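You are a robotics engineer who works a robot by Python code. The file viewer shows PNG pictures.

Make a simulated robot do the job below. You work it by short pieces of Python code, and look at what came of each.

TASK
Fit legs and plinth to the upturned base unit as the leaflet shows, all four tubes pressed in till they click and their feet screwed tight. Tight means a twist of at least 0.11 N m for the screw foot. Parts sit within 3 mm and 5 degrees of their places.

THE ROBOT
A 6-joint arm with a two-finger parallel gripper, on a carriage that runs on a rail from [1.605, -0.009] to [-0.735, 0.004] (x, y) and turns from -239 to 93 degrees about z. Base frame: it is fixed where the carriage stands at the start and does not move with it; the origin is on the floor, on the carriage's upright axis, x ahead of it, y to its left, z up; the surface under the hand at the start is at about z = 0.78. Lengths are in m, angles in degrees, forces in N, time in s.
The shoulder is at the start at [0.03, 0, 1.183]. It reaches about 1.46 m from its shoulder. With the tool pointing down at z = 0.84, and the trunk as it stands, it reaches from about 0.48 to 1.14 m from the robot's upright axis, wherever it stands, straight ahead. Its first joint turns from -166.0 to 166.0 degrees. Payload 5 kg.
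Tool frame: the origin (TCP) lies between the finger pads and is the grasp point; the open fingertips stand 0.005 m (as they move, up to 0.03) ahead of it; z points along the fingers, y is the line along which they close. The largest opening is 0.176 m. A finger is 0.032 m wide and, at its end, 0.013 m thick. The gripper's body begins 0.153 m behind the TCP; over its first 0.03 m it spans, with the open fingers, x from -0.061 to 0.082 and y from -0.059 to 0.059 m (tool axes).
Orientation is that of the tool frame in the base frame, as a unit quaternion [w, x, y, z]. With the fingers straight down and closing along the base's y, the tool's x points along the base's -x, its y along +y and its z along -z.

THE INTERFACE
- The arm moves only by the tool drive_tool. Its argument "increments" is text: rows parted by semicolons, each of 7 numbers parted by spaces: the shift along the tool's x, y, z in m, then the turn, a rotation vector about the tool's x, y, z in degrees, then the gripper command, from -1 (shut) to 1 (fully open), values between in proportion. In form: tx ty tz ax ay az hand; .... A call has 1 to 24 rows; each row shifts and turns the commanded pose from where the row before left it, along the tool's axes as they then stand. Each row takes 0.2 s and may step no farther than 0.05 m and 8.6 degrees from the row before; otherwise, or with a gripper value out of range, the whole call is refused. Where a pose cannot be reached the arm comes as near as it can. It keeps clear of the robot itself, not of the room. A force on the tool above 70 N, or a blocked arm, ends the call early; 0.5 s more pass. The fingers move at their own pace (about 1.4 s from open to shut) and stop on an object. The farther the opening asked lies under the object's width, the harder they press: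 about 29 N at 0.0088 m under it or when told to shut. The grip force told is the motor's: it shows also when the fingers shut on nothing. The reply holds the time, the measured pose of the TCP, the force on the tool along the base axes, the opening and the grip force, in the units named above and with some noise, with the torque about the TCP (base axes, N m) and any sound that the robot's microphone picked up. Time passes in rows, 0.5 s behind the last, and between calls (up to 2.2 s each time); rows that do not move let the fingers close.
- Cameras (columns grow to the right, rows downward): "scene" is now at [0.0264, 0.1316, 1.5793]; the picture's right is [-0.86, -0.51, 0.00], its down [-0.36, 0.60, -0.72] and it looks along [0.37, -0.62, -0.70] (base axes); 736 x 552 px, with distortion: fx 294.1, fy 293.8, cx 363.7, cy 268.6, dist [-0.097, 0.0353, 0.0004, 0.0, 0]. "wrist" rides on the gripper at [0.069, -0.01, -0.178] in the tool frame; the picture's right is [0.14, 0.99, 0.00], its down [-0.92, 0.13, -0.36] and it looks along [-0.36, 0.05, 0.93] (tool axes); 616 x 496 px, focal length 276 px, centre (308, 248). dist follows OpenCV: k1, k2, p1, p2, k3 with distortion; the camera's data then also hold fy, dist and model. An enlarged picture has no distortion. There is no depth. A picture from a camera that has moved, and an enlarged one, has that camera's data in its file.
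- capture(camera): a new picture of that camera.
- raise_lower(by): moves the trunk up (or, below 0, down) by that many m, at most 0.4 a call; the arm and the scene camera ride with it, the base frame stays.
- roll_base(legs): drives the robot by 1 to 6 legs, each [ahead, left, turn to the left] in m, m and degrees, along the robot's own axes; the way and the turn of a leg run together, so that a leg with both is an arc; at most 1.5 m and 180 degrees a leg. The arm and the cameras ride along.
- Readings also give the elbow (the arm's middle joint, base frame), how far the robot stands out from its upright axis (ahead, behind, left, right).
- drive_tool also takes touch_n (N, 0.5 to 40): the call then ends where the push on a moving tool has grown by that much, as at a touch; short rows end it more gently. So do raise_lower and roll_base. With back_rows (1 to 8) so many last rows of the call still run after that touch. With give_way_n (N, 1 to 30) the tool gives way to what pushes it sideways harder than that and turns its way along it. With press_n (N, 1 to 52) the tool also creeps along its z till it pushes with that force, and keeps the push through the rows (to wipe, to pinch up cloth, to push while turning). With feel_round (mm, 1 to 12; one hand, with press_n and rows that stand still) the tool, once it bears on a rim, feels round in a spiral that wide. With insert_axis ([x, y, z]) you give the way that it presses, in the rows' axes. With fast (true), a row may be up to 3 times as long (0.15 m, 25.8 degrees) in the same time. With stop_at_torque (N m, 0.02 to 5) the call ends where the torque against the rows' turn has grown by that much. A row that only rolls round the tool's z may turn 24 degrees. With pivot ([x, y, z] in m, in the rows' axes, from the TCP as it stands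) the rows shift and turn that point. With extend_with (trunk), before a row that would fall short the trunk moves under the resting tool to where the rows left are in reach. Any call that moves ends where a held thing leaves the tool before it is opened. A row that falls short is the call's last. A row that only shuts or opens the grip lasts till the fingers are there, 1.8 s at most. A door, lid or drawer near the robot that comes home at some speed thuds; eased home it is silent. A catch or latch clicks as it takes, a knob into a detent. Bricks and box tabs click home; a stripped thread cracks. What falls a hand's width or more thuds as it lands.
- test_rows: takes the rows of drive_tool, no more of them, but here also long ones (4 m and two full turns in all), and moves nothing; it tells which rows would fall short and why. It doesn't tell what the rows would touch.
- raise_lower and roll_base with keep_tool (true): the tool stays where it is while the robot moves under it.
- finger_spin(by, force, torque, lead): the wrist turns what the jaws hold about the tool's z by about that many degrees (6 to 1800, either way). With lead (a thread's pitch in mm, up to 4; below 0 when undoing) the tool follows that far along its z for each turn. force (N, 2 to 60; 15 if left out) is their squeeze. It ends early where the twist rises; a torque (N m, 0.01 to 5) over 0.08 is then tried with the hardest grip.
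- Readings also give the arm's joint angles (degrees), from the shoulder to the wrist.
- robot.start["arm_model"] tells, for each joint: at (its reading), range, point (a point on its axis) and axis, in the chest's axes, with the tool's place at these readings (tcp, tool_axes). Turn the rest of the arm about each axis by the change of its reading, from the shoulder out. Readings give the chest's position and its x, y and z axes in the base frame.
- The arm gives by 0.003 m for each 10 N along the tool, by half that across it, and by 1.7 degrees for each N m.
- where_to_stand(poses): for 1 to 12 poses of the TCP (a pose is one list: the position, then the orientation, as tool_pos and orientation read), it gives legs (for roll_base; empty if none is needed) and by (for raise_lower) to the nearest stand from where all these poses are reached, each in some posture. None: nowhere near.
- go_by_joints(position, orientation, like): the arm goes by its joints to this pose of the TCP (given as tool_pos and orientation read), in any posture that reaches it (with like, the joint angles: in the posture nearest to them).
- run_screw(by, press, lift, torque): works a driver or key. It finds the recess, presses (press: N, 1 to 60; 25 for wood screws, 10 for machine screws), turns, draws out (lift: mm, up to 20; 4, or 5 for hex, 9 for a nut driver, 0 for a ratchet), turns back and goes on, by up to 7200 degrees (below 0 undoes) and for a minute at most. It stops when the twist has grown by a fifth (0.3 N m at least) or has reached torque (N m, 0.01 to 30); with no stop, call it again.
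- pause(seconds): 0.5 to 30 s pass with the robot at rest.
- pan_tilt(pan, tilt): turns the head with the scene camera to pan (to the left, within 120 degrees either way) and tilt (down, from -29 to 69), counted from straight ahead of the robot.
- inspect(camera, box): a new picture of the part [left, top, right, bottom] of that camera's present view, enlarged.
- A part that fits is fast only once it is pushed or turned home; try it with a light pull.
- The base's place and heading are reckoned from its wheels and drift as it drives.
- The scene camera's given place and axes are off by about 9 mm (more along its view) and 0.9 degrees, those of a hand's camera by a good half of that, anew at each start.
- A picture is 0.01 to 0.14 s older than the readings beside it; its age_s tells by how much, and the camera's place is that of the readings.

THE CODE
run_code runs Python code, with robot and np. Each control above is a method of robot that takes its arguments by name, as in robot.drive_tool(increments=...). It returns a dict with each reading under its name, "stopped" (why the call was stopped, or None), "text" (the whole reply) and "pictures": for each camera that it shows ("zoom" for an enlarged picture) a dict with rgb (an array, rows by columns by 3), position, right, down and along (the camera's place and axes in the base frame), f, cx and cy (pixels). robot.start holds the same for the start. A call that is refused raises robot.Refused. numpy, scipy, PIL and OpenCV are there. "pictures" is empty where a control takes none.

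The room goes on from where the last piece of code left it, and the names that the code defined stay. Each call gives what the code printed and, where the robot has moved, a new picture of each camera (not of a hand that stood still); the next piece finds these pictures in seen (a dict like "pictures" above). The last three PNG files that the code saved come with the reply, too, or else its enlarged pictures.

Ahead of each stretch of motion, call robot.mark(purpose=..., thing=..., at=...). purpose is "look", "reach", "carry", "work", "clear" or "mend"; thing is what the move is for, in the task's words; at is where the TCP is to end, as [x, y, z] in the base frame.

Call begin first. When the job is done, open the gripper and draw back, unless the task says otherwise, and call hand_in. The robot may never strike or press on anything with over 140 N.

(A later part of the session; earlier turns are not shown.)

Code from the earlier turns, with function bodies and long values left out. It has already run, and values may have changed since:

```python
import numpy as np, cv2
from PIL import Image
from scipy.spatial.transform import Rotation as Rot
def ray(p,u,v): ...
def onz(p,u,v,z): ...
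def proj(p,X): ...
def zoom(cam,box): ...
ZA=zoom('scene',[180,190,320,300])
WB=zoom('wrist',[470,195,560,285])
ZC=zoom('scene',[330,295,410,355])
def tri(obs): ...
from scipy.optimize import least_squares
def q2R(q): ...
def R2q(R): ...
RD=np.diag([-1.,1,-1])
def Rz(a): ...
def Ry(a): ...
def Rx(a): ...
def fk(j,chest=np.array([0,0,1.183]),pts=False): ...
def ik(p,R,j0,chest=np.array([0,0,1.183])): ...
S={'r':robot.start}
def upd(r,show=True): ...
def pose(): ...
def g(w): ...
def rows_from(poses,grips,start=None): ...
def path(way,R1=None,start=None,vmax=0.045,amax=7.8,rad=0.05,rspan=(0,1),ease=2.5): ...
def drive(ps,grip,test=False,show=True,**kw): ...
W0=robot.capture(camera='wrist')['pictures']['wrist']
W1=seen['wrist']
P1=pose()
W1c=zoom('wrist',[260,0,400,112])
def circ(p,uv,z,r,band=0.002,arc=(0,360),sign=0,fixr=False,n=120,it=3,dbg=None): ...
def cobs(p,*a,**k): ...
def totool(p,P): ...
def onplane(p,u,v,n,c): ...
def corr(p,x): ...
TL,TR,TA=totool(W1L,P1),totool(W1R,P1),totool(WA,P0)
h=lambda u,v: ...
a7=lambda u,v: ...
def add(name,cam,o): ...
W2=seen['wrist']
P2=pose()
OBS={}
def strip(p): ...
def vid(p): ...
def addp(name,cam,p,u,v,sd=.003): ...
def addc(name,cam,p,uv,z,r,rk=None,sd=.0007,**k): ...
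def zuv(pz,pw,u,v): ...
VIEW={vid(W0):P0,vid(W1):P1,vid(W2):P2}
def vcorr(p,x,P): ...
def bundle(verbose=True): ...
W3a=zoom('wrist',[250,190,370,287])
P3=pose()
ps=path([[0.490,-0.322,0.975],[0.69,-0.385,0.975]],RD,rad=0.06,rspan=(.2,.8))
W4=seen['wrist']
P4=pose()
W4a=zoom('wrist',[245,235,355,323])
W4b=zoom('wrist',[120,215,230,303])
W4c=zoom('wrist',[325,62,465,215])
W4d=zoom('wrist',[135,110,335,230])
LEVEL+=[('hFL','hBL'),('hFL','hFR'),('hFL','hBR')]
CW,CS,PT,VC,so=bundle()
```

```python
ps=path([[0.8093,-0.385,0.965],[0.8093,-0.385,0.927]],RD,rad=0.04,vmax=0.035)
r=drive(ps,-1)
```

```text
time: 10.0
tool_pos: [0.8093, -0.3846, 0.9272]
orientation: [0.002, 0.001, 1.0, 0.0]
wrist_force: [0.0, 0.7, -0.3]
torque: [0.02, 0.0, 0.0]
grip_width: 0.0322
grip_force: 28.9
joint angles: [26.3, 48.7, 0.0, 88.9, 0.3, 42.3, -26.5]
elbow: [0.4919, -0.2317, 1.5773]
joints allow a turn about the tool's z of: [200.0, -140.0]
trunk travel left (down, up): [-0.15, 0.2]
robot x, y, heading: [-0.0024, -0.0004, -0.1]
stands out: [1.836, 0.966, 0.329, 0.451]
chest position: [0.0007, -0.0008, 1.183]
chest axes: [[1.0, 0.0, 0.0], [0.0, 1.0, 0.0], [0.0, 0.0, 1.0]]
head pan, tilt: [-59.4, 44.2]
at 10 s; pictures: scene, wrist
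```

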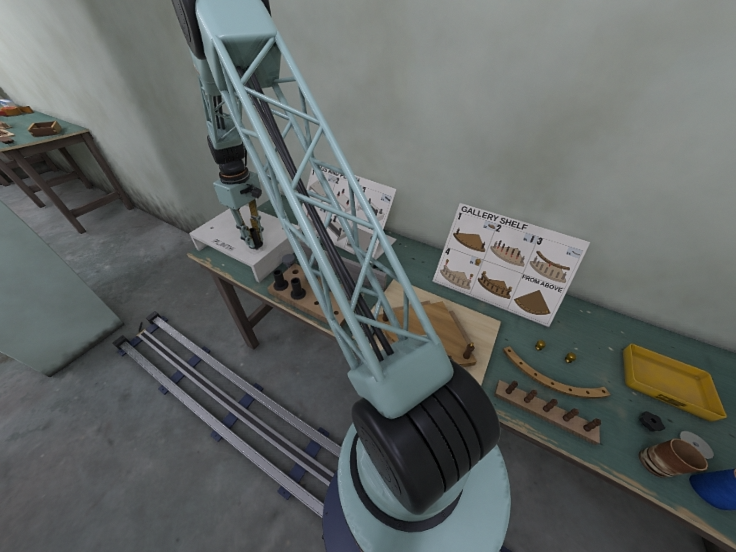

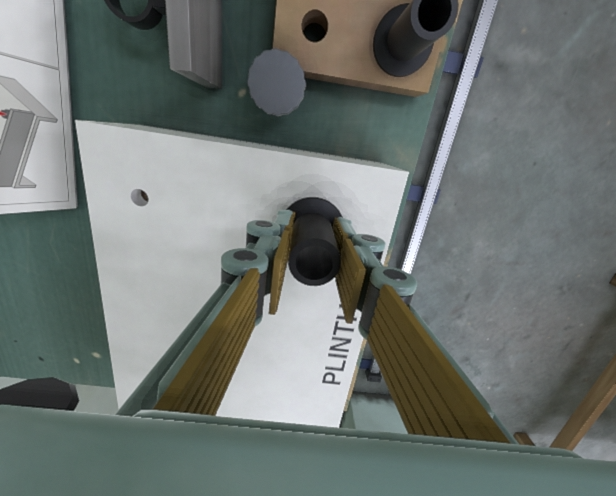

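```python
W5=seen['wrist'];P5=pose();VIEW[vid(W5)]=P5
W5a=zoom('wrist',[65,112,180,215]);W5b=zoom('wrist',[225,5,365,125]);W5c=zoom('wrist',[350,0,470,190]);S5=zoom('scene',[215,205,295,270]);W5d=zoom('wrist',[250,190,370,287])
addc('hBL','w',W5a,zuv(W5a,W5,140,197),.866,.0075,'hole',sign=1)
addc('fh','w',W5b,zuv(W5b,W5,314,25),.806,.0118,sign=1)
addp('uBL','w',W5a,*zuv(W5a,W5,76,120),.002);addp('uBL','w',W4b,51,149,.001)
CW,CS,PT,VC,so=bundle()
print('in hand',circ(corr(W5d,CW),zuv(W5d,W2,315,262),P5[0][2]+.027,.0113,sign=1),P5[0])
Image.fromarray(W5a['rgb']).save('a.png');Image.fromarray(W5b['rgb']).save('b.png');Image.fromarray(S5['rgb']).save('c.png')
```

```text
hBL w [ 0.8058 -0.5315  0.866 ] 0.00757 0.072
fh w [ 0.6458 -0.3999  0.806 ] 0.01195 0.042
wrist [-4.4849 -0.1422 -0.8501] [-0.3659  0.1864 -0.193 ] sd [0.6289 0.6618 1.7246] [0.1318 0.1497 0.1138]
scene [-9.3341  4.7542 -3.3495] [0.1937 0.1788 0.2999]
pad [0.0307 0.0047 0.0411 0.0156 0.0004] rms 0.5386040684490931 {'bore': np.float64(0.011283520586500962), 'rh': np.float64(0.008390666564038975), 'fl': np.float64(0.02702321015989072), 'hole': np.float64(0.007566063338839001)}
view 1.2941 [0.3 0.1 0.1] [ 0.   -0.03  0.04]
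view 1.1381 [-0.1  0.3 -0.4] [ 0.01 -0.   -0.01]
view 1.0223 [-0.9 -0.7  0.2] [ 0.    0.01 -0.07]
view 1.1527 [0.3 0.2 0.4] [ 0.02 -0.01  0.01]
view 1.105 [ 0.1 -0.1 -0.3] [-0.01 -0.01  0.01]
t3 [ 0.4884 -0.3231  0.8727] [0.8 0.6 1.9]
t2 [ 0.5686 -0.3235  0.8726] [0.9 0.6 1.9]
t1 [ 0.6487 -0.324   0.8726] [0.9 0.6 1.9]
rh [ 0.4084 -0.3228  0.8068] [0.9 0.8 1.9]
f3 [ 0.4884 -0.3232  0.8083] [1.  0.8 3.8]
fh [ 0.6483 -0.4042  0.8067] [0.9 0.7 1.9]
ringA [ 0.3826 -0.5629  0.8303] [1.  1.1 2.3]
shelf [ 0.2938 -0.3791  0.8019] [1.8 1.3 4.3]
spin [ 0.257  -0.3815  0.8785] [1.5 2.2 3.1]
leaf [ 0.4365 -0.6166  0.7803] [1.3 1.6 2.7]
rackc [ 0.6833 -0.2887  0.8068] [1.2 0.9 2. ]
rackd [ 0.3728 -0.4376  0.8067] [1.  0.9 2. ]
racke [ 0.3732 -0.288   0.8068] [1.1 1.  2. ]
hFL [ 0.8089 -0.3848  0.8659] [1.3 0.7 2.4]
hBL [ 0.8083 -0.5355  0.8659] [1.2 1.1 2.4]
hFR [ 1.081  -0.3869  0.8659] [3.7 2.4 2.4]
hBR [ 1.0792 -0.5369  0.8659] [3.8 2.8 2.4]
uBL [ 0.7527 -0.5799  0.8662] [1.1 1.4 2.5]
Traceback (most recent call last):
  File "code20", line 8, in <module>
    print('in hand',circ(corr(W5d,CW),zuv(W5d,W2,315,262),P5[0][2]+.027,.0113,sign=1),P5[0])
                    ~~~~^^^^^^^^^^^^^^^^^^^^^^^^^^^^^^^^^^^^^^^^^^^^^^^^^^^^^^^^^^^^^
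  File "code10", line 18, in circ
    so=least_squares(f,[c[0],c[1],r],loss='cauchy',f_scale=0.00015)
  File "code10", line 17, in <lambda>
    f=lambda x:np.linalg.norm(E[:,:2]-x[:2],axis=1)-(r if fixr else x[2])
                              ~^^^^^^
IndexError: too many indices for array: array is 1-dimensional, but 2 were indexed
at 10 s; pictures: 059_zoom.png, 060_zoom.png, 061_zoom.png
```

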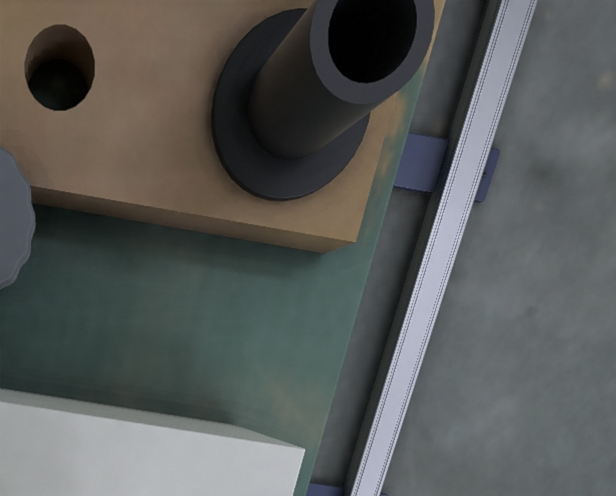

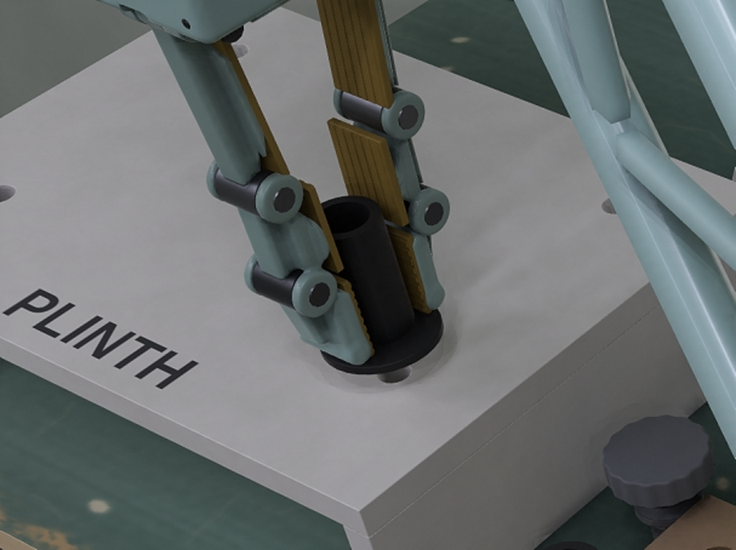

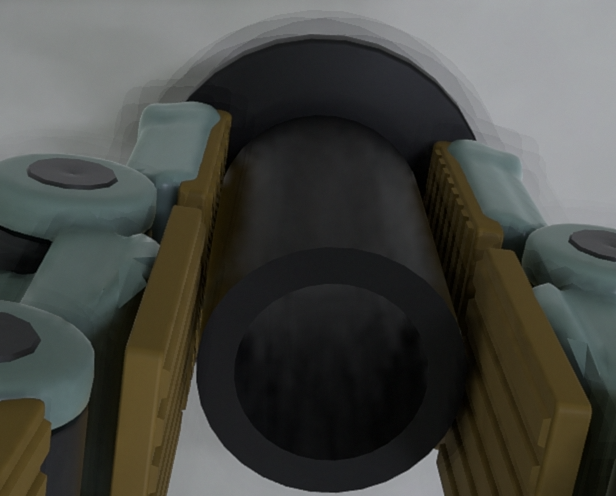

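```python
robot.mark(purpose='work',thing='first tube',at=[0.8093,-0.385,0.905])
r=upd(robot.drive_tool(increments='; '.join(['0 0 0.004 0 0 0 -1']*6),touch_n=6))
```

```text
time: 11.9
tool_pos: [0.8089, -0.3841, 0.9057]
orientation: [0.002, 0.001, 1.0, 0.001]
wrist_force: [0.1, -0.6, -1.2]
torque: [0.03, 0.03, 0.01]
grip_width: 0.0322
grip_force: 28.8
joint angles: [26.4, 50.0, 0.0, 89.1, 0.4, 40.8, -26.6]
elbow: [0.5019, -0.2337, 1.5658]
joints allow a turn about the tool's z of: [200.0, -140.0]
trunk travel left (down, up): [-0.15, 0.2]
robot x, y, heading: [-0.0024, -0.0004, -0.1]
stands out: [1.836, 0.966, 0.329, 0.452]
chest position: [0.0009, -0.0008, 1.183]
chest axes: [[1.0, 0.0, 0.0], [0.0, 1.0, 0.0], [0.0, 0.0, 1.0]]
head pan, tilt: [-59.4, 44.2]
heard: snap
stopped in row 6: the force on the tool changed by as much as was asked; the commanded pose now lies on the row's line, as far along as the tool got
at 12 s; pictures: scene, wrist
```

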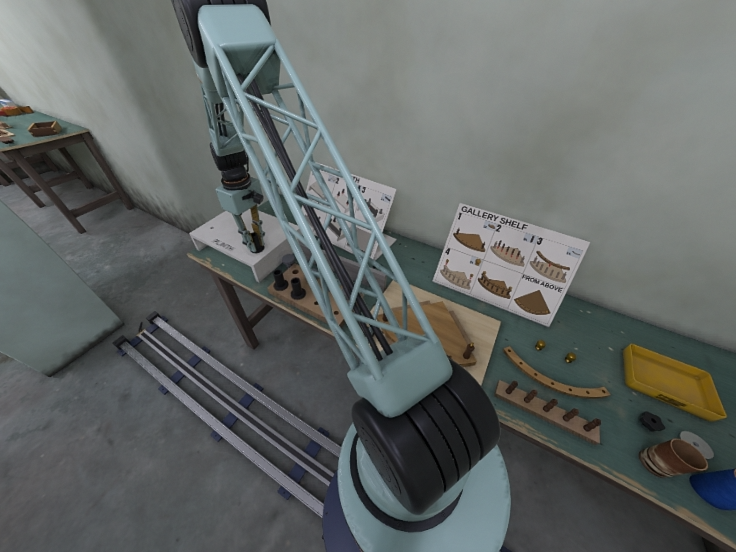

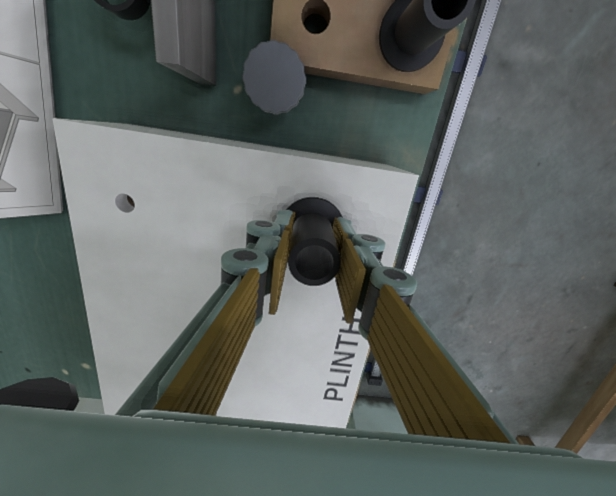

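```python
def short(r):
    print({k:r.get(k) for k in('time','tool_pos','orientation','wrist_force','mean force','torque','grip_width','grip_force','heard','stopped') if r.get(k) is not None})
r=upd(robot.drive_tool(increments='0 0 0.003 0 0 0 -1; 0 0 0.003 0 0 0 -1'),False);short(r)
r=upd(robot.drive_tool(increments='0 0 -0.005 0 0 0 -1; 0 0 -0.0025 0 0 0 -1'),False);short(r);print(r['text'])
S6=zoom('scene',[230,220,280,262])
```

```text
{'time': 12.4, 'tool_pos': [0.809, -0.3841, 0.9056], 'orientation': [0.001, 0.001, 1.0, 0.001], 'wrist_force': [-1.4, 0.5, 13.3], 'torque': [0.08, 0.07, -0.03], 'grip_width': 0.0322, 'grip_force': 28.9}
{'time': 13.0, 'tool_pos': [0.8089, -0.3841, 0.9057], 'orientation': [0.001, 0.001, 1.0, 0.001], 'wrist_force': [0.8, -0.9, -4.8], 'torque': [0.02, -0.09, -0.02], 'grip_width': 0.0322, 'grip_force': 28.1}
time: 13.0
tool_pos: [0.8089, -0.3841, 0.9057]
orientation: [0.001, 0.001, 1.0, 0.001]
wrist_force: [0.8, -0.9, -4.8]
torque: [0.02, -0.09, -0.02]
grip_width: 0.0322
grip_force: 28.1
joint angles: [26.4, 50.0, 0.0, 89.1, 0.4, 40.8, -26.6]
elbow: [0.5001, -0.2337, 1.5661]
joints allow a turn about the tool's z of: [200.0, -140.0]
trunk travel left (down, up): [-0.15, 0.2]
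robot x, y, heading: [-0.0024, -0.0004, -0.1]
stands out: [1.836, 0.966, 0.329, 0.452]
chest position: [0.001, -0.0009, 1.1828]
chest axes: [[1.0, 0.0, -0.0002], [0.0, 1.0, 0.0001], [0.0002, -0.0001, 1.0]]
head pan, tilt: [-59.4, 44.2]
at 13 s; pictures: scene, wrist, 066_zoom.png
```

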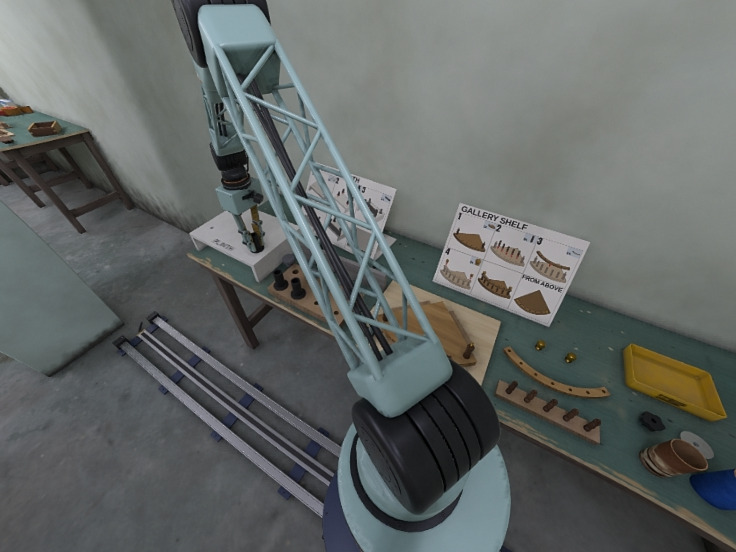

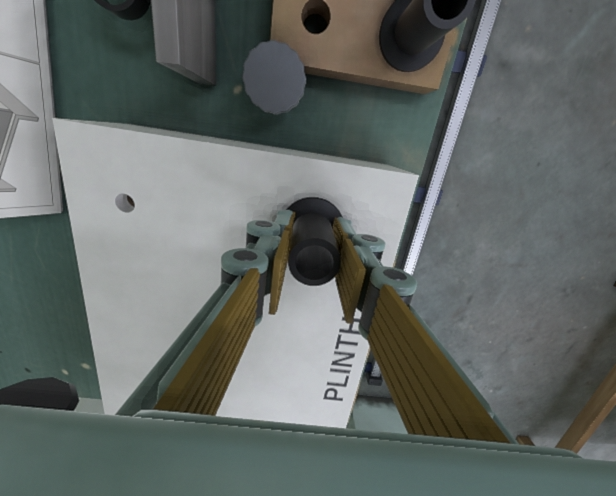

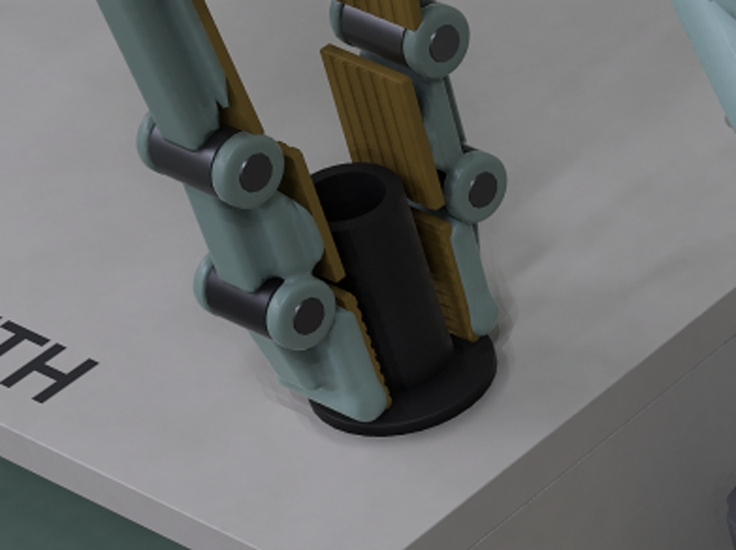

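```python
def wz(u,v,hw=52):
    b=[u-hw,v-hw*0.805,u+hw,v+hw*0.805];b=np.array(b)
    b[[0,2]]+=max(0,-b[0])-max(0,b[2]-616);b[[1,3]]+=max(0,-b[1])-max(0,b[3]-496)
    return zoom('wrist',b)
def look(X,r,sign=1,hw=52,arc=(0,360),band=.002,name=None,fixr=False):
    """measure a level circle near X in the present wrist view"""
    w=corr(robot.capture(camera='wrist')['pictures']['wrist'],CW);uv=proj(w,X)[0];z=corr(wz(*uv,hw),CW)
    d=z['rgb'].copy();o=circ(z,np.array(X,float),X[2],r,sign=sign,arc=arc,band=band,dbg=d,fixr=fixr)
    if name: Image.fromarray(d).save(name+'.png')
    return o
TUBE={}
o=look([0.8085,-0.3845,0.932],.0113);print(o,pose()[0]);TUBE['FL']=o[0]
print(look(PT['hBL'],.0075))
S['R']=RD
def pose():
    p,R=np.array(S['r']['tool_pos']),q2R(S['r']['orientation'])
    if np.degrees(Rot.from_matrix(R@S['R'].T).magnitude())<0.45: R=S['R']
    return p,R
def grip(w): return upd(robot.drive_tool(increments='0 0 0 0 0 0 %.4f'%(g(w) if w>0 else -1)),False)
robot.mark(purpose='clear',thing='first tube',at=[0.809,-0.384,0.99])
r=grip(0.052);short(r)
robot.mark(purpose='reach',thing='second tube',at=[0.5688,-0.3235,0.8455])
p=pose()[0]
ps=path([[p[0],p[1],1.0],[0.5688,-0.3235,0.99],[0.5688,-0.3235,0.8455]],RD,rad=0.04,vmax=0.04)
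r=drive(ps,g(0.052))
print(look(PT['t2'],.0113))
```

```text
(array([ 0.8093, -0.3841,  0.932 ]), np.float64(0.01131), np.float64(0.12)) [ 0.8089 -0.3841  0.9057]
(array([ 0.8084, -0.5354,  0.8659]), np.float64(0.0076), np.float64(0.08))
{'time': 14.2, 'tool_pos': [0.809, -0.3841, 0.9057], 'orientation': [0.002, 0.001, 1.0, 0.001], 'wrist_force': [0.1, 0.6, 0.5], 'mean force': [-0.19, 0.09, -0.17], 'torque': [-0.01, -0.03, -0.01], 'grip_width': 0.052, 'grip_force': 0.0}
time: 17.5
tool_pos: [0.5679, -0.3248, 0.8467]
orientation: [-0.001, -0.003, 1.0, 0.001]
wrist_force: [0.3, 0.8, 1.0]
torque: [-0.05, -0.05, 0.03]
grip_width: 0.052
grip_force: 0.0
joint angles: [31.2, 43.0, 0.0, 123.4, 0.2, 13.8, -31.9]
elbow: [0.4365, -0.247, 1.6292]
joints allow a turn about the tool's z of: [200.0, -140.0]
trunk travel left (down, up): [-0.15, 0.2]
robot x, y, heading: [-0.0024, -0.0004, -0.1]
stands out: [1.836, 0.966, 0.329, 0.392]
chest position: [0.0006, -0.0006, 1.183]
chest axes: [[1.0, 0.0, 0.0002], [0.0, 1.0, -0.0002], [-0.0002, 0.0002, 1.0]]
head pan, tilt: [-59.4, 44.2]
(array([ 0.5684, -0.3228,  0.8726]), np.float64(0.01148), np.float64(0.023))
at 17 s; pictures: scene, wrist, 069_zoom.png, 071_zoom.png, 075_zoom.png
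```

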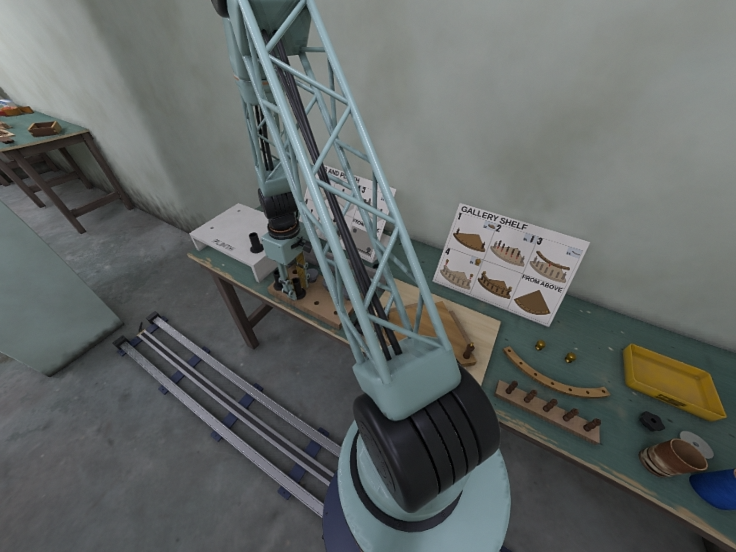

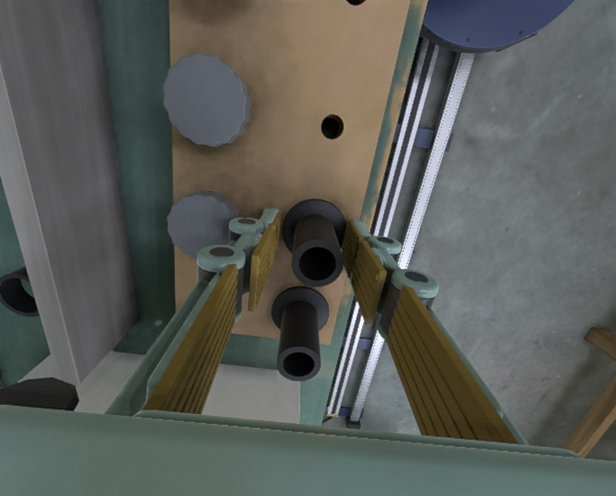

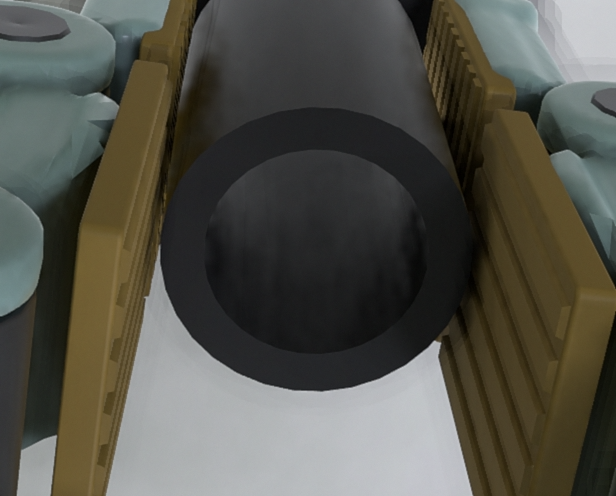

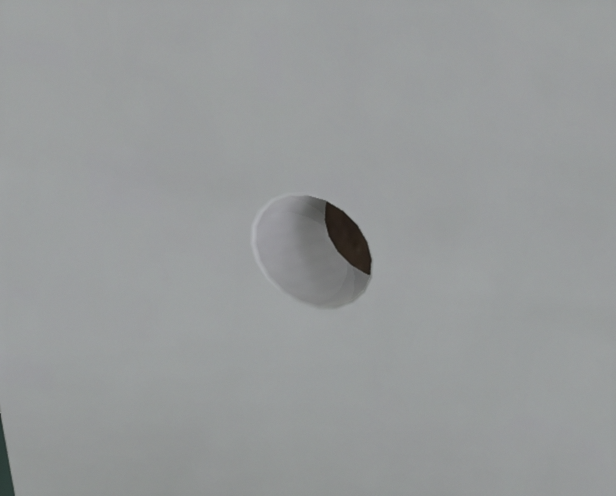

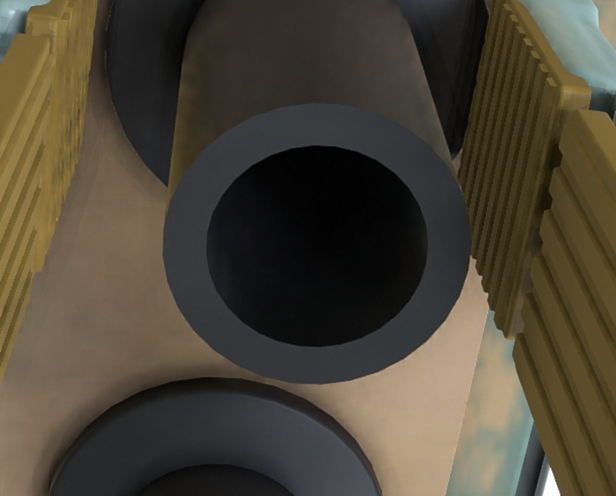

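```python
r=upd(robot.drive_tool(increments='0 0.0016 0.0005 0 0 0 -1; 0 0 0 0 0 0 -1; 0 0 0 0 0 0 -1'),False);short(r)
o=look([0.5684,-0.3232,0.8726],.0113);off=o[0]-pose()[0];print(o,off)
assert 0.030<r['grip_width']<0.034 and r['grip_force']>20
robot.mark(purpose='carry',thing='second tube',at=[0.808,-0.5354,0.906])
p=pose()[0];tx=0.8084-off[0]
ps=path([[p[0],p[1],0.975],[tx,-0.5353,0.975],[tx,-0.5353,0.927]],RD,rad=0.05,vmax=0.04,rspan=(.2,.8))
r=drive(ps,-1)
```

```text
{'time': 18.3, 'tool_pos': [0.5681, -0.3235, 0.8477], 'orientation': [-0.001, -0.004, 1.0, 0.001], 'wrist_force': [-0.1, -0.1, 0.4], 'mean force': [0.12, -0.18, 0.04], 'torque': [-0.01, 0.0, -0.02], 'grip_width': 0.032, 'grip_force': 28.2}
(array([ 0.569 , -0.3241,  0.8726]), np.float64(0.01144), np.float64(0.023)) [ 0.0009 -0.0006  0.0249]
time: 21.6
tool_pos: [0.8074, -0.5357, 0.9281]
orientation: [0.002, 0.0, 1.0, -0.002]
wrist_force: [0.9, 0.1, -0.2]
torque: [-0.07, 0.0, -0.03]
grip_width: 0.032
grip_force: 28.3
joint angles: [34.6, 54.1, 0.0, 75.7, 0.0, 49.9, -34.6]
elbow: [0.4838, -0.3163, 1.5277]
joints allow a turn about the tool's z of: [200.0, -130.0]
trunk travel left (down, up): [-0.15, 0.2]
robot x, y, heading: [-0.0024, -0.0004, -0.1]
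stands out: [1.836, 0.966, 0.329, 0.604]
chest position: [0.0007, -0.0008, 1.183]
chest axes: [[1.0, 0.0, 0.0], [0.0, 1.0, -0.0001], [0.0, 0.0001, 1.0]]
head pan, tilt: [-59.4, 44.2]
at 22 s; pictures: scene, wrist, 079_zoom.png
```

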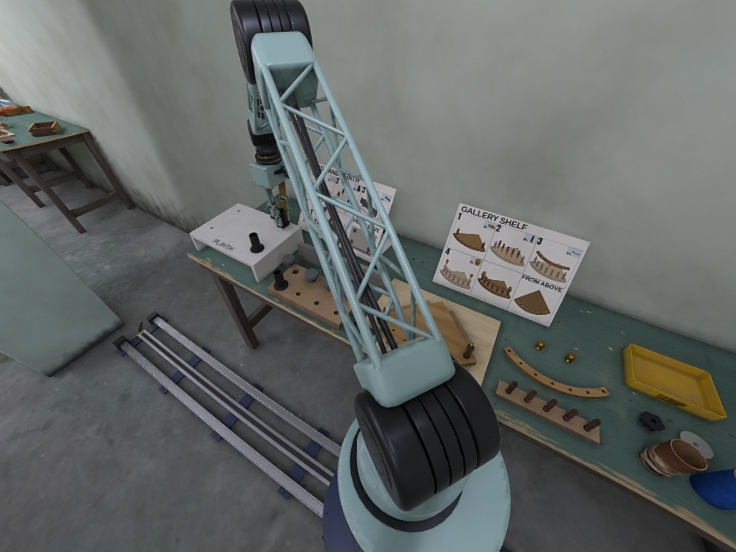

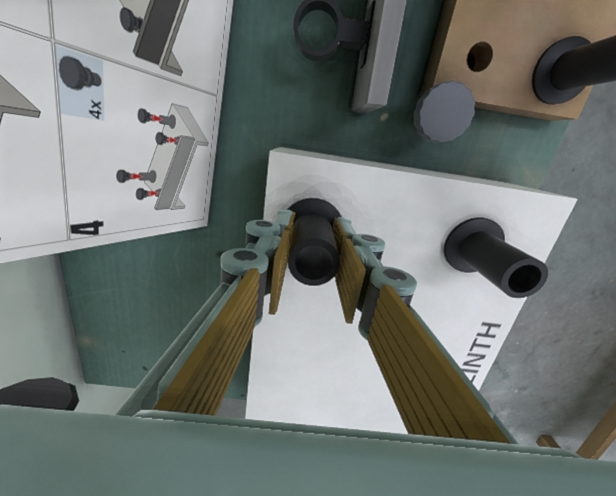

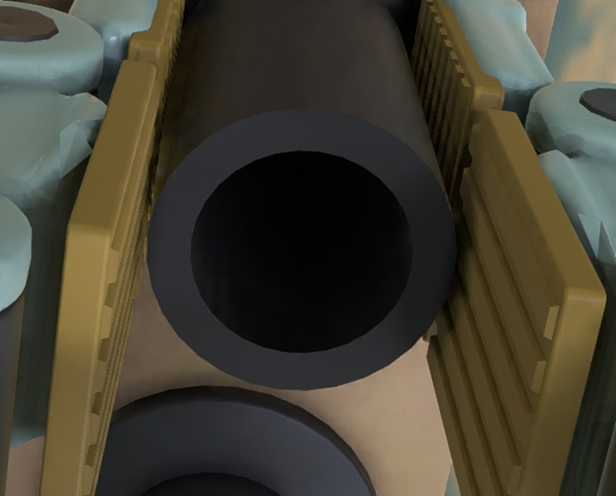

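```python
W7=seen['wrist'];W7a=zoom('wrist',[280,0,430,120]);W7b=zoom('wrist',[400,30,530,150]);W7c=zoom('wrist',[435,185,585,305])
print('FL',look(TUBE['FL'],.0113))
robot.mark(purpose='work',thing='second tube',at=[0.8075,-0.5355,0.907])
r=upd(robot.drive_tool(increments='; '.join(['0 0 0.0045 0 0 0 -1']*6),touch_n=14),False);print(r['text'])
Image.fromarray(W7a['rgb']).save('a.png');Image.fromarray(W7b['rgb']).save('b.png');Image.fromarray(W7c['rgb']).save('c.png')
```

```text
FL (array([ 0.808, -0.383,  0.932]), np.float64(0.01146), np.float64(0.026))
time: 23.5
tool_pos: [0.8069, -0.5351, 0.9079]
orientation: [0.002, 0.0, 1.0, 0.001]
wrist_force: [-0.6, 3.7, 2.1]
torque: [0.07, 0.0, 0.02]
grip_width: 0.032
grip_force: 28.5
joint angles: [34.6, 55.3, 0.0, 75.9, 0.2, 48.8, -34.7]
elbow: [0.4901, -0.3177, 1.5166]
joints allow a turn about the tool's z of: [200.0, -130.0]
trunk travel left (down, up): [-0.15, 0.2]
robot x, y, heading: [-0.0024, -0.0004, -0.1]
stands out: [1.836, 0.966, 0.329, 0.604]
chest position: [0.0007, -0.0006, 1.183]
chest axes: [[1.0, 0.0, 0.0001], [0.0, 1.0, -0.0002], [-0.0001, 0.0002, 1.0]]
head pan, tilt: [-59.4, 44.2]
heard: snap
stopped in row 6: the force on the tool changed by as much as was asked; the commanded pose now lies on the row's line, as far along as the tool got
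at 23 s; pictures: scene, wrist, a.png, b.png, c.png
```

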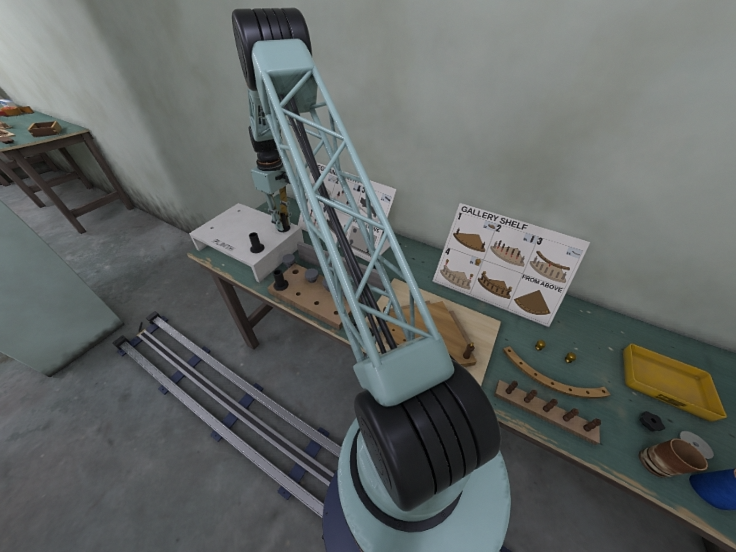

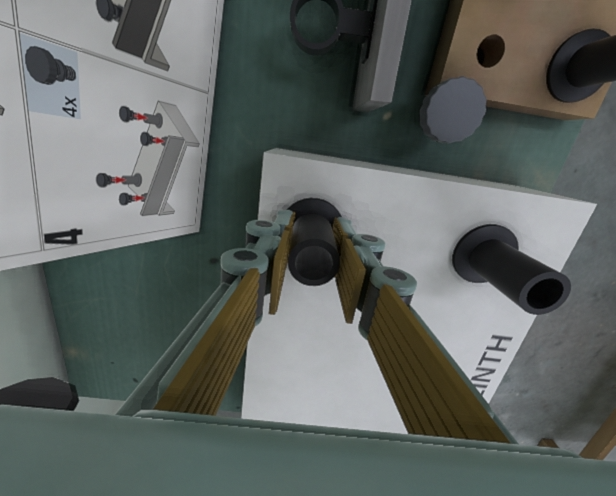

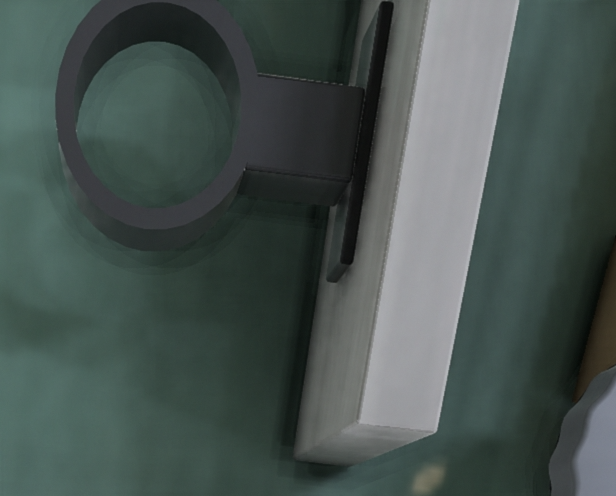

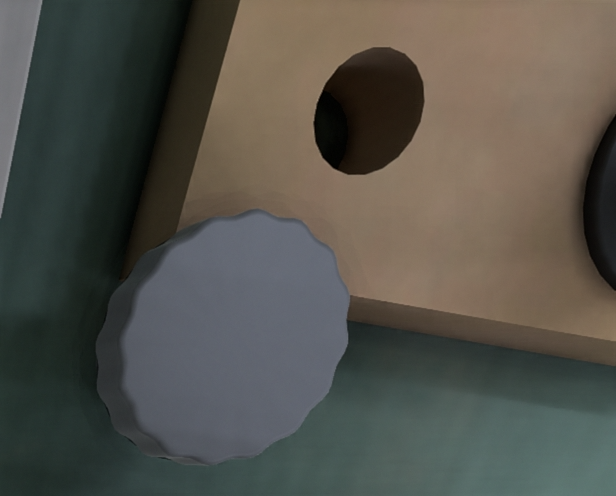

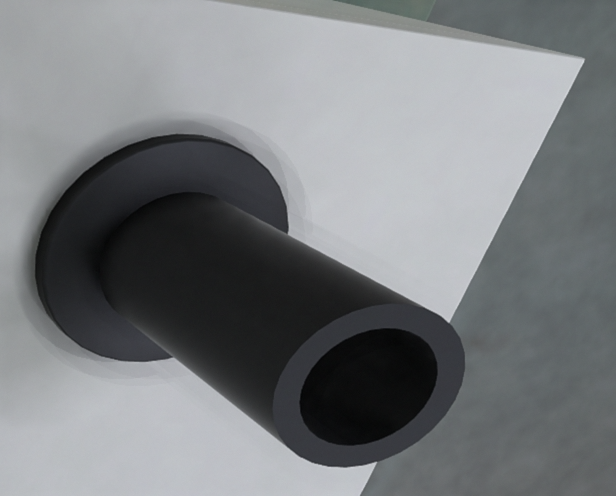

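```python
r=upd(robot.drive_tool(increments='0 0 -0.003 0 0 0 -1'),False);short(r)
o=look([0.808,-0.5352,0.932],.0113);print(o);TUBE['BL']=o[0]
# lying tube, with corrected cameras
cw=lambda p:corr(p,CW);cs=lambda p:corr(p,CS)
print('peg tip',tri([(cw(W1c),362,333),(cw(W2),358,17)]))
def fitc3(views,c,ax,r):
    """3D circle from hand-picked rim points in several views"""
    def f(x):
        a=np.array([1,x[3],x[4]]);a/=np.linalg.norm(a);res=[]
        for p,pts,off,rr in views:
            cc=x[:3]+a*off
            for uv in pts:
                X=onplane(p,*uv,a,a@cc);e=(X-cc)/np.linalg.norm(X-cc);res.append(np.linalg.norm(proj(p,cc+e*rr)[0]-uv)/p['f']*1000)
        return res
    return least_squares(f,[*c,0,0])
def drawtube(p,c,a,name):
    d=p['rgb'].copy();a=np.array(a)/np.linalg.norm(a);e1=np.cross(a,[0,0,1]);e1/=np.linalg.norm(e1);e2=np.cross(a,e1);t=np.linspace(0,2*np.pi,60)
    for off,rr in [(0,.027),(-.005,.027),(-.005,.016),(-.066,.016),(.015,.007)]:
        q=proj(p,c+a*off+rr*(np.outer(np.cos(t),e1)+np.outer(np.sin(t),e2)))
        cv2.polylines(d,[np.round(q*16).astype(np.int32)],True,(255,60,60),1,cv2.LINE_AA,4)
    Image.fromarray(d).save(name)
for p,n in((cw(W1c),'a.png'),(cs(ZC),'b.png'),(cw(WB),'c.png')): drawtube(p,np.array([0.331,-0.313,0.806]),[1,-0.02,0.03],n)
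```

```text
{'time': 23.8, 'tool_pos': [0.8069, -0.5352, 0.9079], 'orientation': [0.003, 0.0, 1.0, 0.001], 'wrist_force': [0.8, 3.0, -6.0], 'torque': [0.03, 0.0, 0.01], 'grip_width': 0.032, 'grip_force': 29.0}
(array([ 0.8093, -0.5347,  0.932 ]), np.float64(0.01137), np.float64(0.09))
peg tip (array([ 0.3421, -0.3131,  0.7971]), [np.float64(0.6), np.float64(0.6)])
at 24 s; pictures: scene, wrist, a.png, b.png, c.png
```

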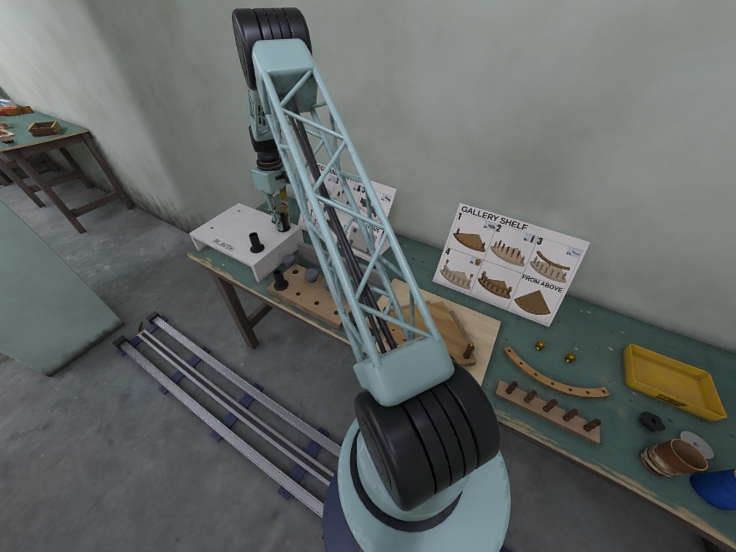

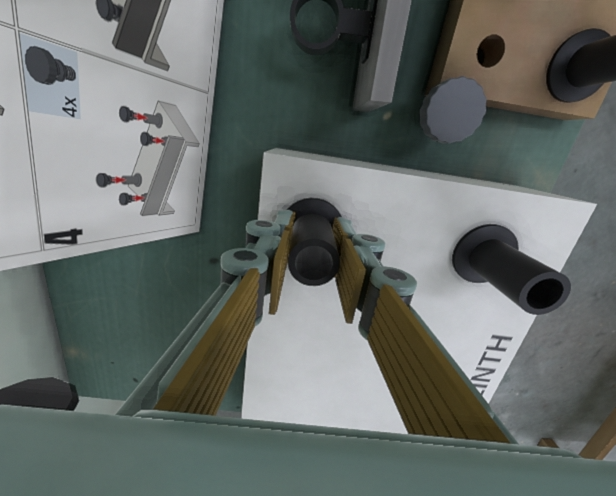

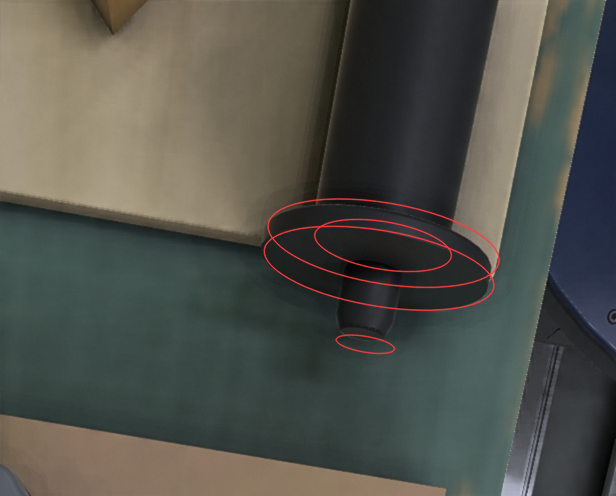

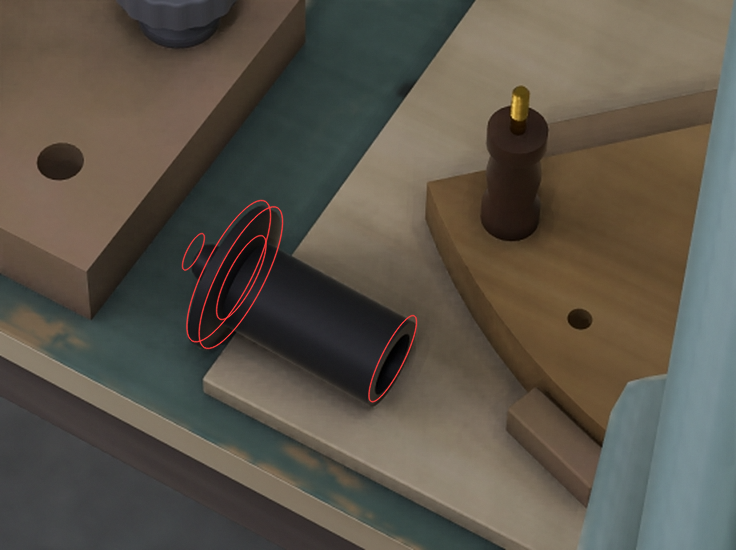

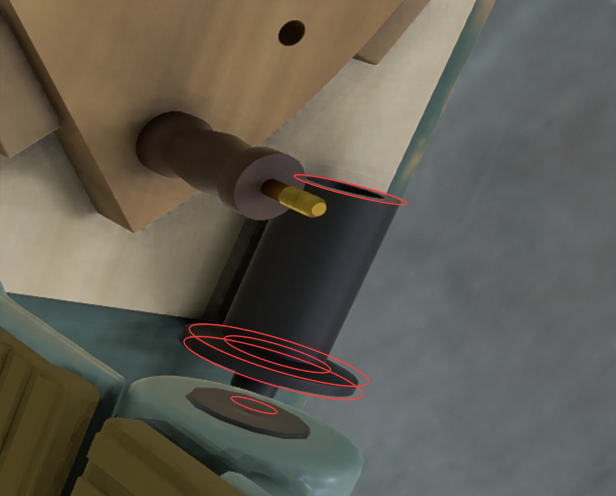

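```python
def sym(pl,uvl,pr,uvr):
    f=lambda x:np.r_[(proj(pl,x*[1,-1,1])[0]-uvl)/pl['f'],(proj(pr,x)[0]-uvr)/pr['f']]*1000
    s=least_squares(f,[.02,.04,-.02]);return s.x,np.round(s.fun,1)
print('pin1 @66',sym(cw(TL),h(380,250),cw(TR),h(755,370)))
T1=cw(totool(W1,P1));T2=cw(totool(W2,P2));T4=cw(totool(W4,P4))
print('pin2 @66',sym(T1,(205,251),T1,(431,279)))
print('pin1 @50',sym(T2,(249,221),T2,(383,239)),'pin2',sym(T2,(224,252),T2,(414,276)))
print('pin1 @32',sym(T4,(264,223),T4,(368,238)),'pin2',sym(T4,(246,255),T4,(394,274)))
print('knuckle1 outer',onplane(cw(TL),*h(157,300),[1,0,0],.021),onplane(cw(TL),*h(587,300),[1,0,0],.021))
print('spindle top',tri([(cw(WB),268,183),(cs(ZC),518,130)]),'base',tri([(cw(WB),172,145),(cs(ZC),510,218)]))
print('spindle r',[onz(cs(ZC),u,130,.862) for u in(487,548)])
print('board corner',onz(cs(ZC),205,379,.787),onz(cw(W1c),491,275,.787),onz(cw(W1c),547,0,.787),onz(cs(ZC),525,550,.787),'edge',onz(cw(W1c),0,191,.787))
print('shelf edge',[onz(cs(ZC),*uv,.807) for uv in[(427,183),(445,240),(480,305),(530,372),(600,440)]])
print('spindle2',onz(cw(W0),603,33,.878),onz(cw(W0),560,48,.807))
print('table edge',onz(cw(W1c),503,490,.778),onz(cw(W1c),603,5,.778))
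```

```text
pin1 @66 (array([ 0.016 ,  0.0515, -0.0111]), array([ 0.1, -0.5, -0.1,  0.6]))
pin2 @66 (array([ 0.0149,  0.054 , -0.0597]), array([ 0.3, -2.5, -0.3,  2.6]))
pin1 @50 (array([ 0.0151,  0.0443, -0.0066]), array([ 0.1, -0.6, -0.1,  0.7])) pin2 (array([ 0.0156,  0.0454, -0.0602]), array([ 0.2, -1.3, -0.2,  1.3]))
pin1 @32 (array([ 0.0135,  0.0355, -0.0004]), array([-0.2,  1.6,  0.2, -1.6])) pin2 (array([ 0.0152,  0.0357, -0.0581]), array([ 0. , -0.1, -0. ,  0.1]))
knuckle1 outer [ 0.021  -0.0548 -0.0382] [ 0.021  -0.0379 -0.0302]
spindle top (array([ 0.2562, -0.382 ,  0.8567]), [np.float64(0.1), np.float64(0.1)]) base (array([ 0.2569, -0.3807,  0.8085]), [np.float64(1.0), np.float64(1.0)])
spindle r [array([ 0.2637, -0.3729,  0.862 ]), array([ 0.2458, -0.3833,  0.862 ])]
board corner [ 0.322  -0.2817  0.787 ] [ 0.3232 -0.2836  0.787 ] [ 0.2686 -0.2829  0.787 ] [ 0.1971 -0.2793  0.787 ] edge [ 0.3231 -0.4049  0.787 ]
shelf edge [array([ 0.289 , -0.3803,  0.807 ]), array([ 0.2717, -0.3617,  0.807 ]), array([ 0.2485, -0.3438,  0.807 ]), array([ 0.2214, -0.3285,  0.807 ]), array([ 0.1896, -0.3168,  0.807 ])]
spindle2 [-0.0072 -0.3846  0.878 ] [-0.0106 -0.3788  0.807 ]
table edge [ 0.3684 -0.268   0.778 ] [ 0.2639 -0.2681  0.778 ]
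at 24 s; pictures: none, as the robot has not moved
```

```python
AL=30
RP=Ry(-AL)@RD
RPL=Rz(90)@Ry(90-AL)@RD
print(RP,RPL,RPL@RP.T@np.array([1,0,0]))
j=S['r']['joint angles']
def chain(ps,j,c,every=3):
    for i,(p,R) in enumerate(ps):
        j,e=ik(p,R,j,np.array([c,0,1.183]))
        if i%every==0 or i==len(ps)-1: print(i,p,np.round(j),round(e,4))
    return j
p=pose()[0]
psA=path([[p[0],p[1],1.01],[0.60,-0.3135,1.0]],RP,rad=0.05,rspan=(.25,1))
j=chain(psA,j,0)
ps=path([[0.2905,-0.3135,0.825]],RP,start=(np.array([0.27,-0.3135,1.0]),RP));j=chain(ps,j,-.33)
ps=path([[0.29,-0.3135,1.0]],RP,start=(np.array([0.2905,-0.3135,0.825]),RP));j=chain(ps,j,-.33)
ps=path([[1.079,-0.365,1.0]],RPL,start=(np.array([0.79,-0.3135,1.02]),RP));j=chain(ps,j,.17,2)
ps=path([[1.079,-0.365,0.906]],RPL,start=(np.array([1.079,-0.365,1.0]),RPL));j=chain(ps,j,.17)
drive(psA,g(.046),test=True)
```

```text
[[-0.866  0.     0.5  ]
 [ 0.     1.     0.   ]
 [-0.5    0.    -0.866]] [[-0.    -1.    -0.   ]
 [-0.5    0.    -0.866]
 [ 0.866  0.    -0.5  ]] [ 0.  0. -1.]
0 [ 0.8069 -0.5352  0.9215] [ 35.  55.   0.  76.   0.  50. -35.] 0.0
3 [ 0.7751 -0.5011  1.0083] [ 35.  45.   0.  85.   3.  47. -36.] 0.0
6 [ 0.6881 -0.4079  1.0043] [ 36.  34.   0. 113.  27.  21. -61.] 0.0
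9 [ 0.6093 -0.3234  1.0004] [  38.   29.    0.  135.  111.   18. -146.] 0.0
10 [ 0.6    -0.3135  1.    ] [  38.   28.    0.  137.  118.   20. -154.] 0.0
0 [ 0.2716 -0.3135  0.9863] [  38.   30.    0.  137.  122.   21. -158.] 0.0
3 [ 0.2853 -0.3135  0.8696] [  37.   43.    0.  137.  143.   30. -180.] 0.0
5 [ 0.2905 -0.3135  0.825 ] [  36.   48.    0.  136.  147.   33. -184.] 0.0
0 [ 0.2905 -0.3135  0.8387] [  36.   46.    0.  136.  146.   32. -183.] 0.0
3 [ 0.2901 -0.3135  0.9554] [  36.   34.    0.  136.  129.   22. -164.] 0.0
5 [ 0.29   -0.3135  1.    ] [  37.   29.    0.  135.  117.   19. -151.] 0.0
0 [ 0.7958 -0.3145  1.0196] [  36.   27.    0.  133.  106.   16. -141.] 0.0
2 [ 0.8267 -0.32    1.0175] [  30.   28.    0.  127.   61.    8. -101.] 0.0
4 [ 0.8626 -0.3264  1.015 ] [ 25.  31.   0. 120. -13.  13. -34.] 0.0
6 [ 0.8986 -0.3328  1.0125] [ 20.  34.   0. 113. -33.  24. -22.] 0.0
8 [ 0.9345 -0.3392  1.01  ] [ 16.  38.   0. 106. -43.  34. -22.] 0.0
10 [ 0.9704 -0.3457  1.0075] [ 12.  42.   0. 100. -51.  43. -26.] 0.0
12 [ 1.0064 -0.3521  1.005 ] [  9.  47.   0.  95. -58.  52. -30.] 0.0
14 [ 1.0423 -0.3585  1.0025] [  7.  51.   0.  91. -66.  58. -36.] 0.0
16 [ 1.0732 -0.364   1.0004] [  5.  55.   0.  88. -73.  63. -41.] 0.0
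17 [ 1.079 -0.365  1.   ] [  5.  56.   0.  87. -74.  64. -42.] 0.0
0 [ 1.079  -0.365   0.9902] [  5.  56.   0.  87. -75.  64. -42.] 0.0
3 [ 1.079  -0.365   0.9158] [  5.  61.   0.  86. -77.  62. -37.] 0.0
4 [ 1.079 -0.365  0.906] [  5.  62.   0.  86. -77.  62. -37.] 0.0
11 every row is in reach
at 24 s; pictures: scene, wrist
```

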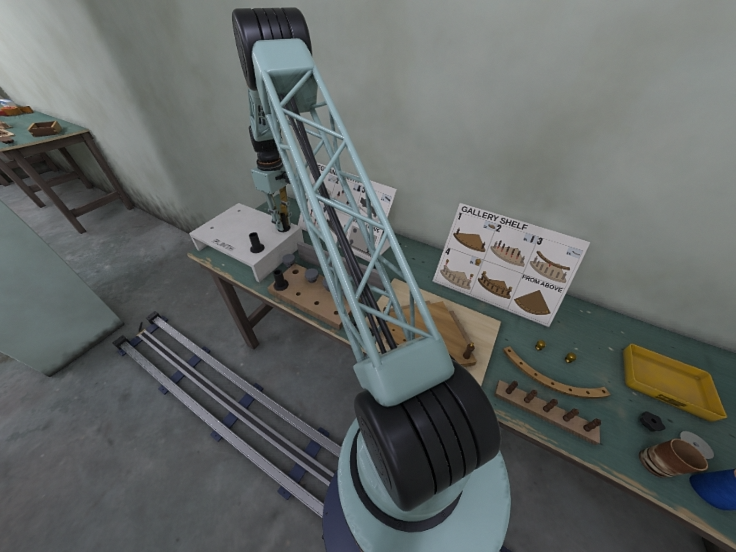

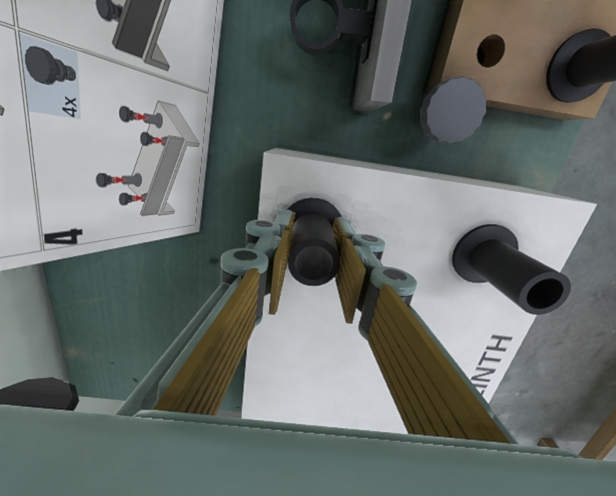

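```python
RPL=Rz(90)@Ry(90)@RD;print(RPL,RPL@RD.T@np.array([1,0,0]))
j=[32,33,0,120,0,27,-32]
j=chain(path([[0.304,-0.3135,0.821]],RD,start=(np.array([0.304,-0.3135,0.96]),RD)),j,-.25)
j=chain(path([[1.079,-0.369,0.99]],RPL,start=(np.array([0.724,-0.3135,1.02]),RD)),j,.17,2)
j=chain(path([[1.079,-0.369,0.893]],RPL,start=(np.array([1.079,-0.369,0.99]),RPL)),j,.17)
robot.mark(purpose='clear',thing='second tube',at=[0.807,-0.535,0.99])
r=grip(0.05)
robot.mark(purpose='reach',thing='lying tube',at=[0.304,-0.3135,0.821])
p=pose()[0]
r=drive(path([[p[0],p[1],1.0],[0.554,-0.3135,0.955]],RD,rad=0.04,vmax=0.042),g(.05),show=False);short(r)
r=upd(robot.roll_base(legs=[[-0.25,0,0]]))
```

```text
[[-0. -1. -0.]
 [-0.  0. -1.]
 [ 1.  0. -0.]] [ 0.  0. -1.]
0 [ 0.304  -0.3135  0.9491] [ 31.  33.   0. 125.  -0.  22. -31.] 0.0
3 [ 0.304  -0.3135  0.8564] [ 31.  42.   0. 126.  -0.  12. -31.] 0.0
5 [ 0.304  -0.3135  0.821 ] [ 31.  45.   0. 126.  -0.   9. -31.] 0.0
0 [ 0.7311 -0.3146  1.0194] [ 30.  28.   0. 122.  -4.  31. -28.] 0.0
2 [ 0.769  -0.3205  1.0162] [ 23.  32.   0. 116. -19.  38. -16.] 0.0
4 [ 0.8132 -0.3274  1.0125] [ 17.  37.   0. 109. -32.  48. -10.] 0.0
6 [ 0.8573 -0.3343  1.0087] [ 12.  42.   0. 102. -42.  57.  -9.] 0.0
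8 [ 0.9015 -0.3412  1.005 ] [  8.  48.   0.  97. -51.  66. -10.] 0.0
10 [ 0.9457 -0.3482  1.0013] [  5.  54.   0.  92. -60.  73. -14.] 0.0
12 [ 0.9898 -0.3551  0.9975] [  3.  59.   0.  88. -70.  80. -18.] 0.0
14 [ 1.034  -0.362   0.9938] [  2.  64.   0.  86. -80.  85. -22.] 0.0
16 [ 1.0719 -0.3679  0.9906] [  2.  67.   0.  84. -90.  88. -27.] 0.0
17 [ 1.079 -0.369  0.99 ] [  2.  68.   0.  84. -92.  89. -28.] 0.0
0 [ 1.079  -0.369   0.9799] [  2.  69.   0.  84. -92.  89. -28.] 0.0
3 [ 1.079  -0.369   0.9031] [  2.  75.   0.  80. -92.  89. -25.] 0.0
4 [ 1.079 -0.369  0.893] [  2.  76.   0.  79. -92.  89. -25.] 0.0
{'time': 28.4, 'tool_pos': [0.5551, -0.313, 0.9557], 'orientation': [0.003, 0.0, 1.0, -0.001], 'wrist_force': [-0.1, -0.8, 0.5], 'torque': [0.04, 0.03, 0.04], 'grip_width': 0.0501, 'grip_force': 0.1}
time: 30.6
tool_pos: [0.3071, -0.3126, 0.9567]
orientation: [0.002, 0.0, 1.0, 0.0]
wrist_force: [0.3, 0.5, -0.3]
torque: [0.01, 0.0, -0.06]
grip_width: 0.0501
grip_force: 0.0
joint angles: [30.9, 32.7, 0.0, 124.7, 0.3, 22.5, -31.2]
elbow: [0.1163, -0.2001, 1.7051]
trunk travel left (down, up): [-0.15, 0.2]
robot x, y, heading: [-0.2455, -0.0005, 0.2]
stands out: [2.084, 0.718, 0.329, 0.38]
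chest position: [-0.2483, 0.0017, 1.1833]
chest axes: [[1.0, -0.0002, 0.0], [0.0002, 1.0, 0.0], [0.0, 0.0, 1.0]]
head pan, tilt: [-59.4, 44.2]
at 31 s; pictures: scene, wrist
```

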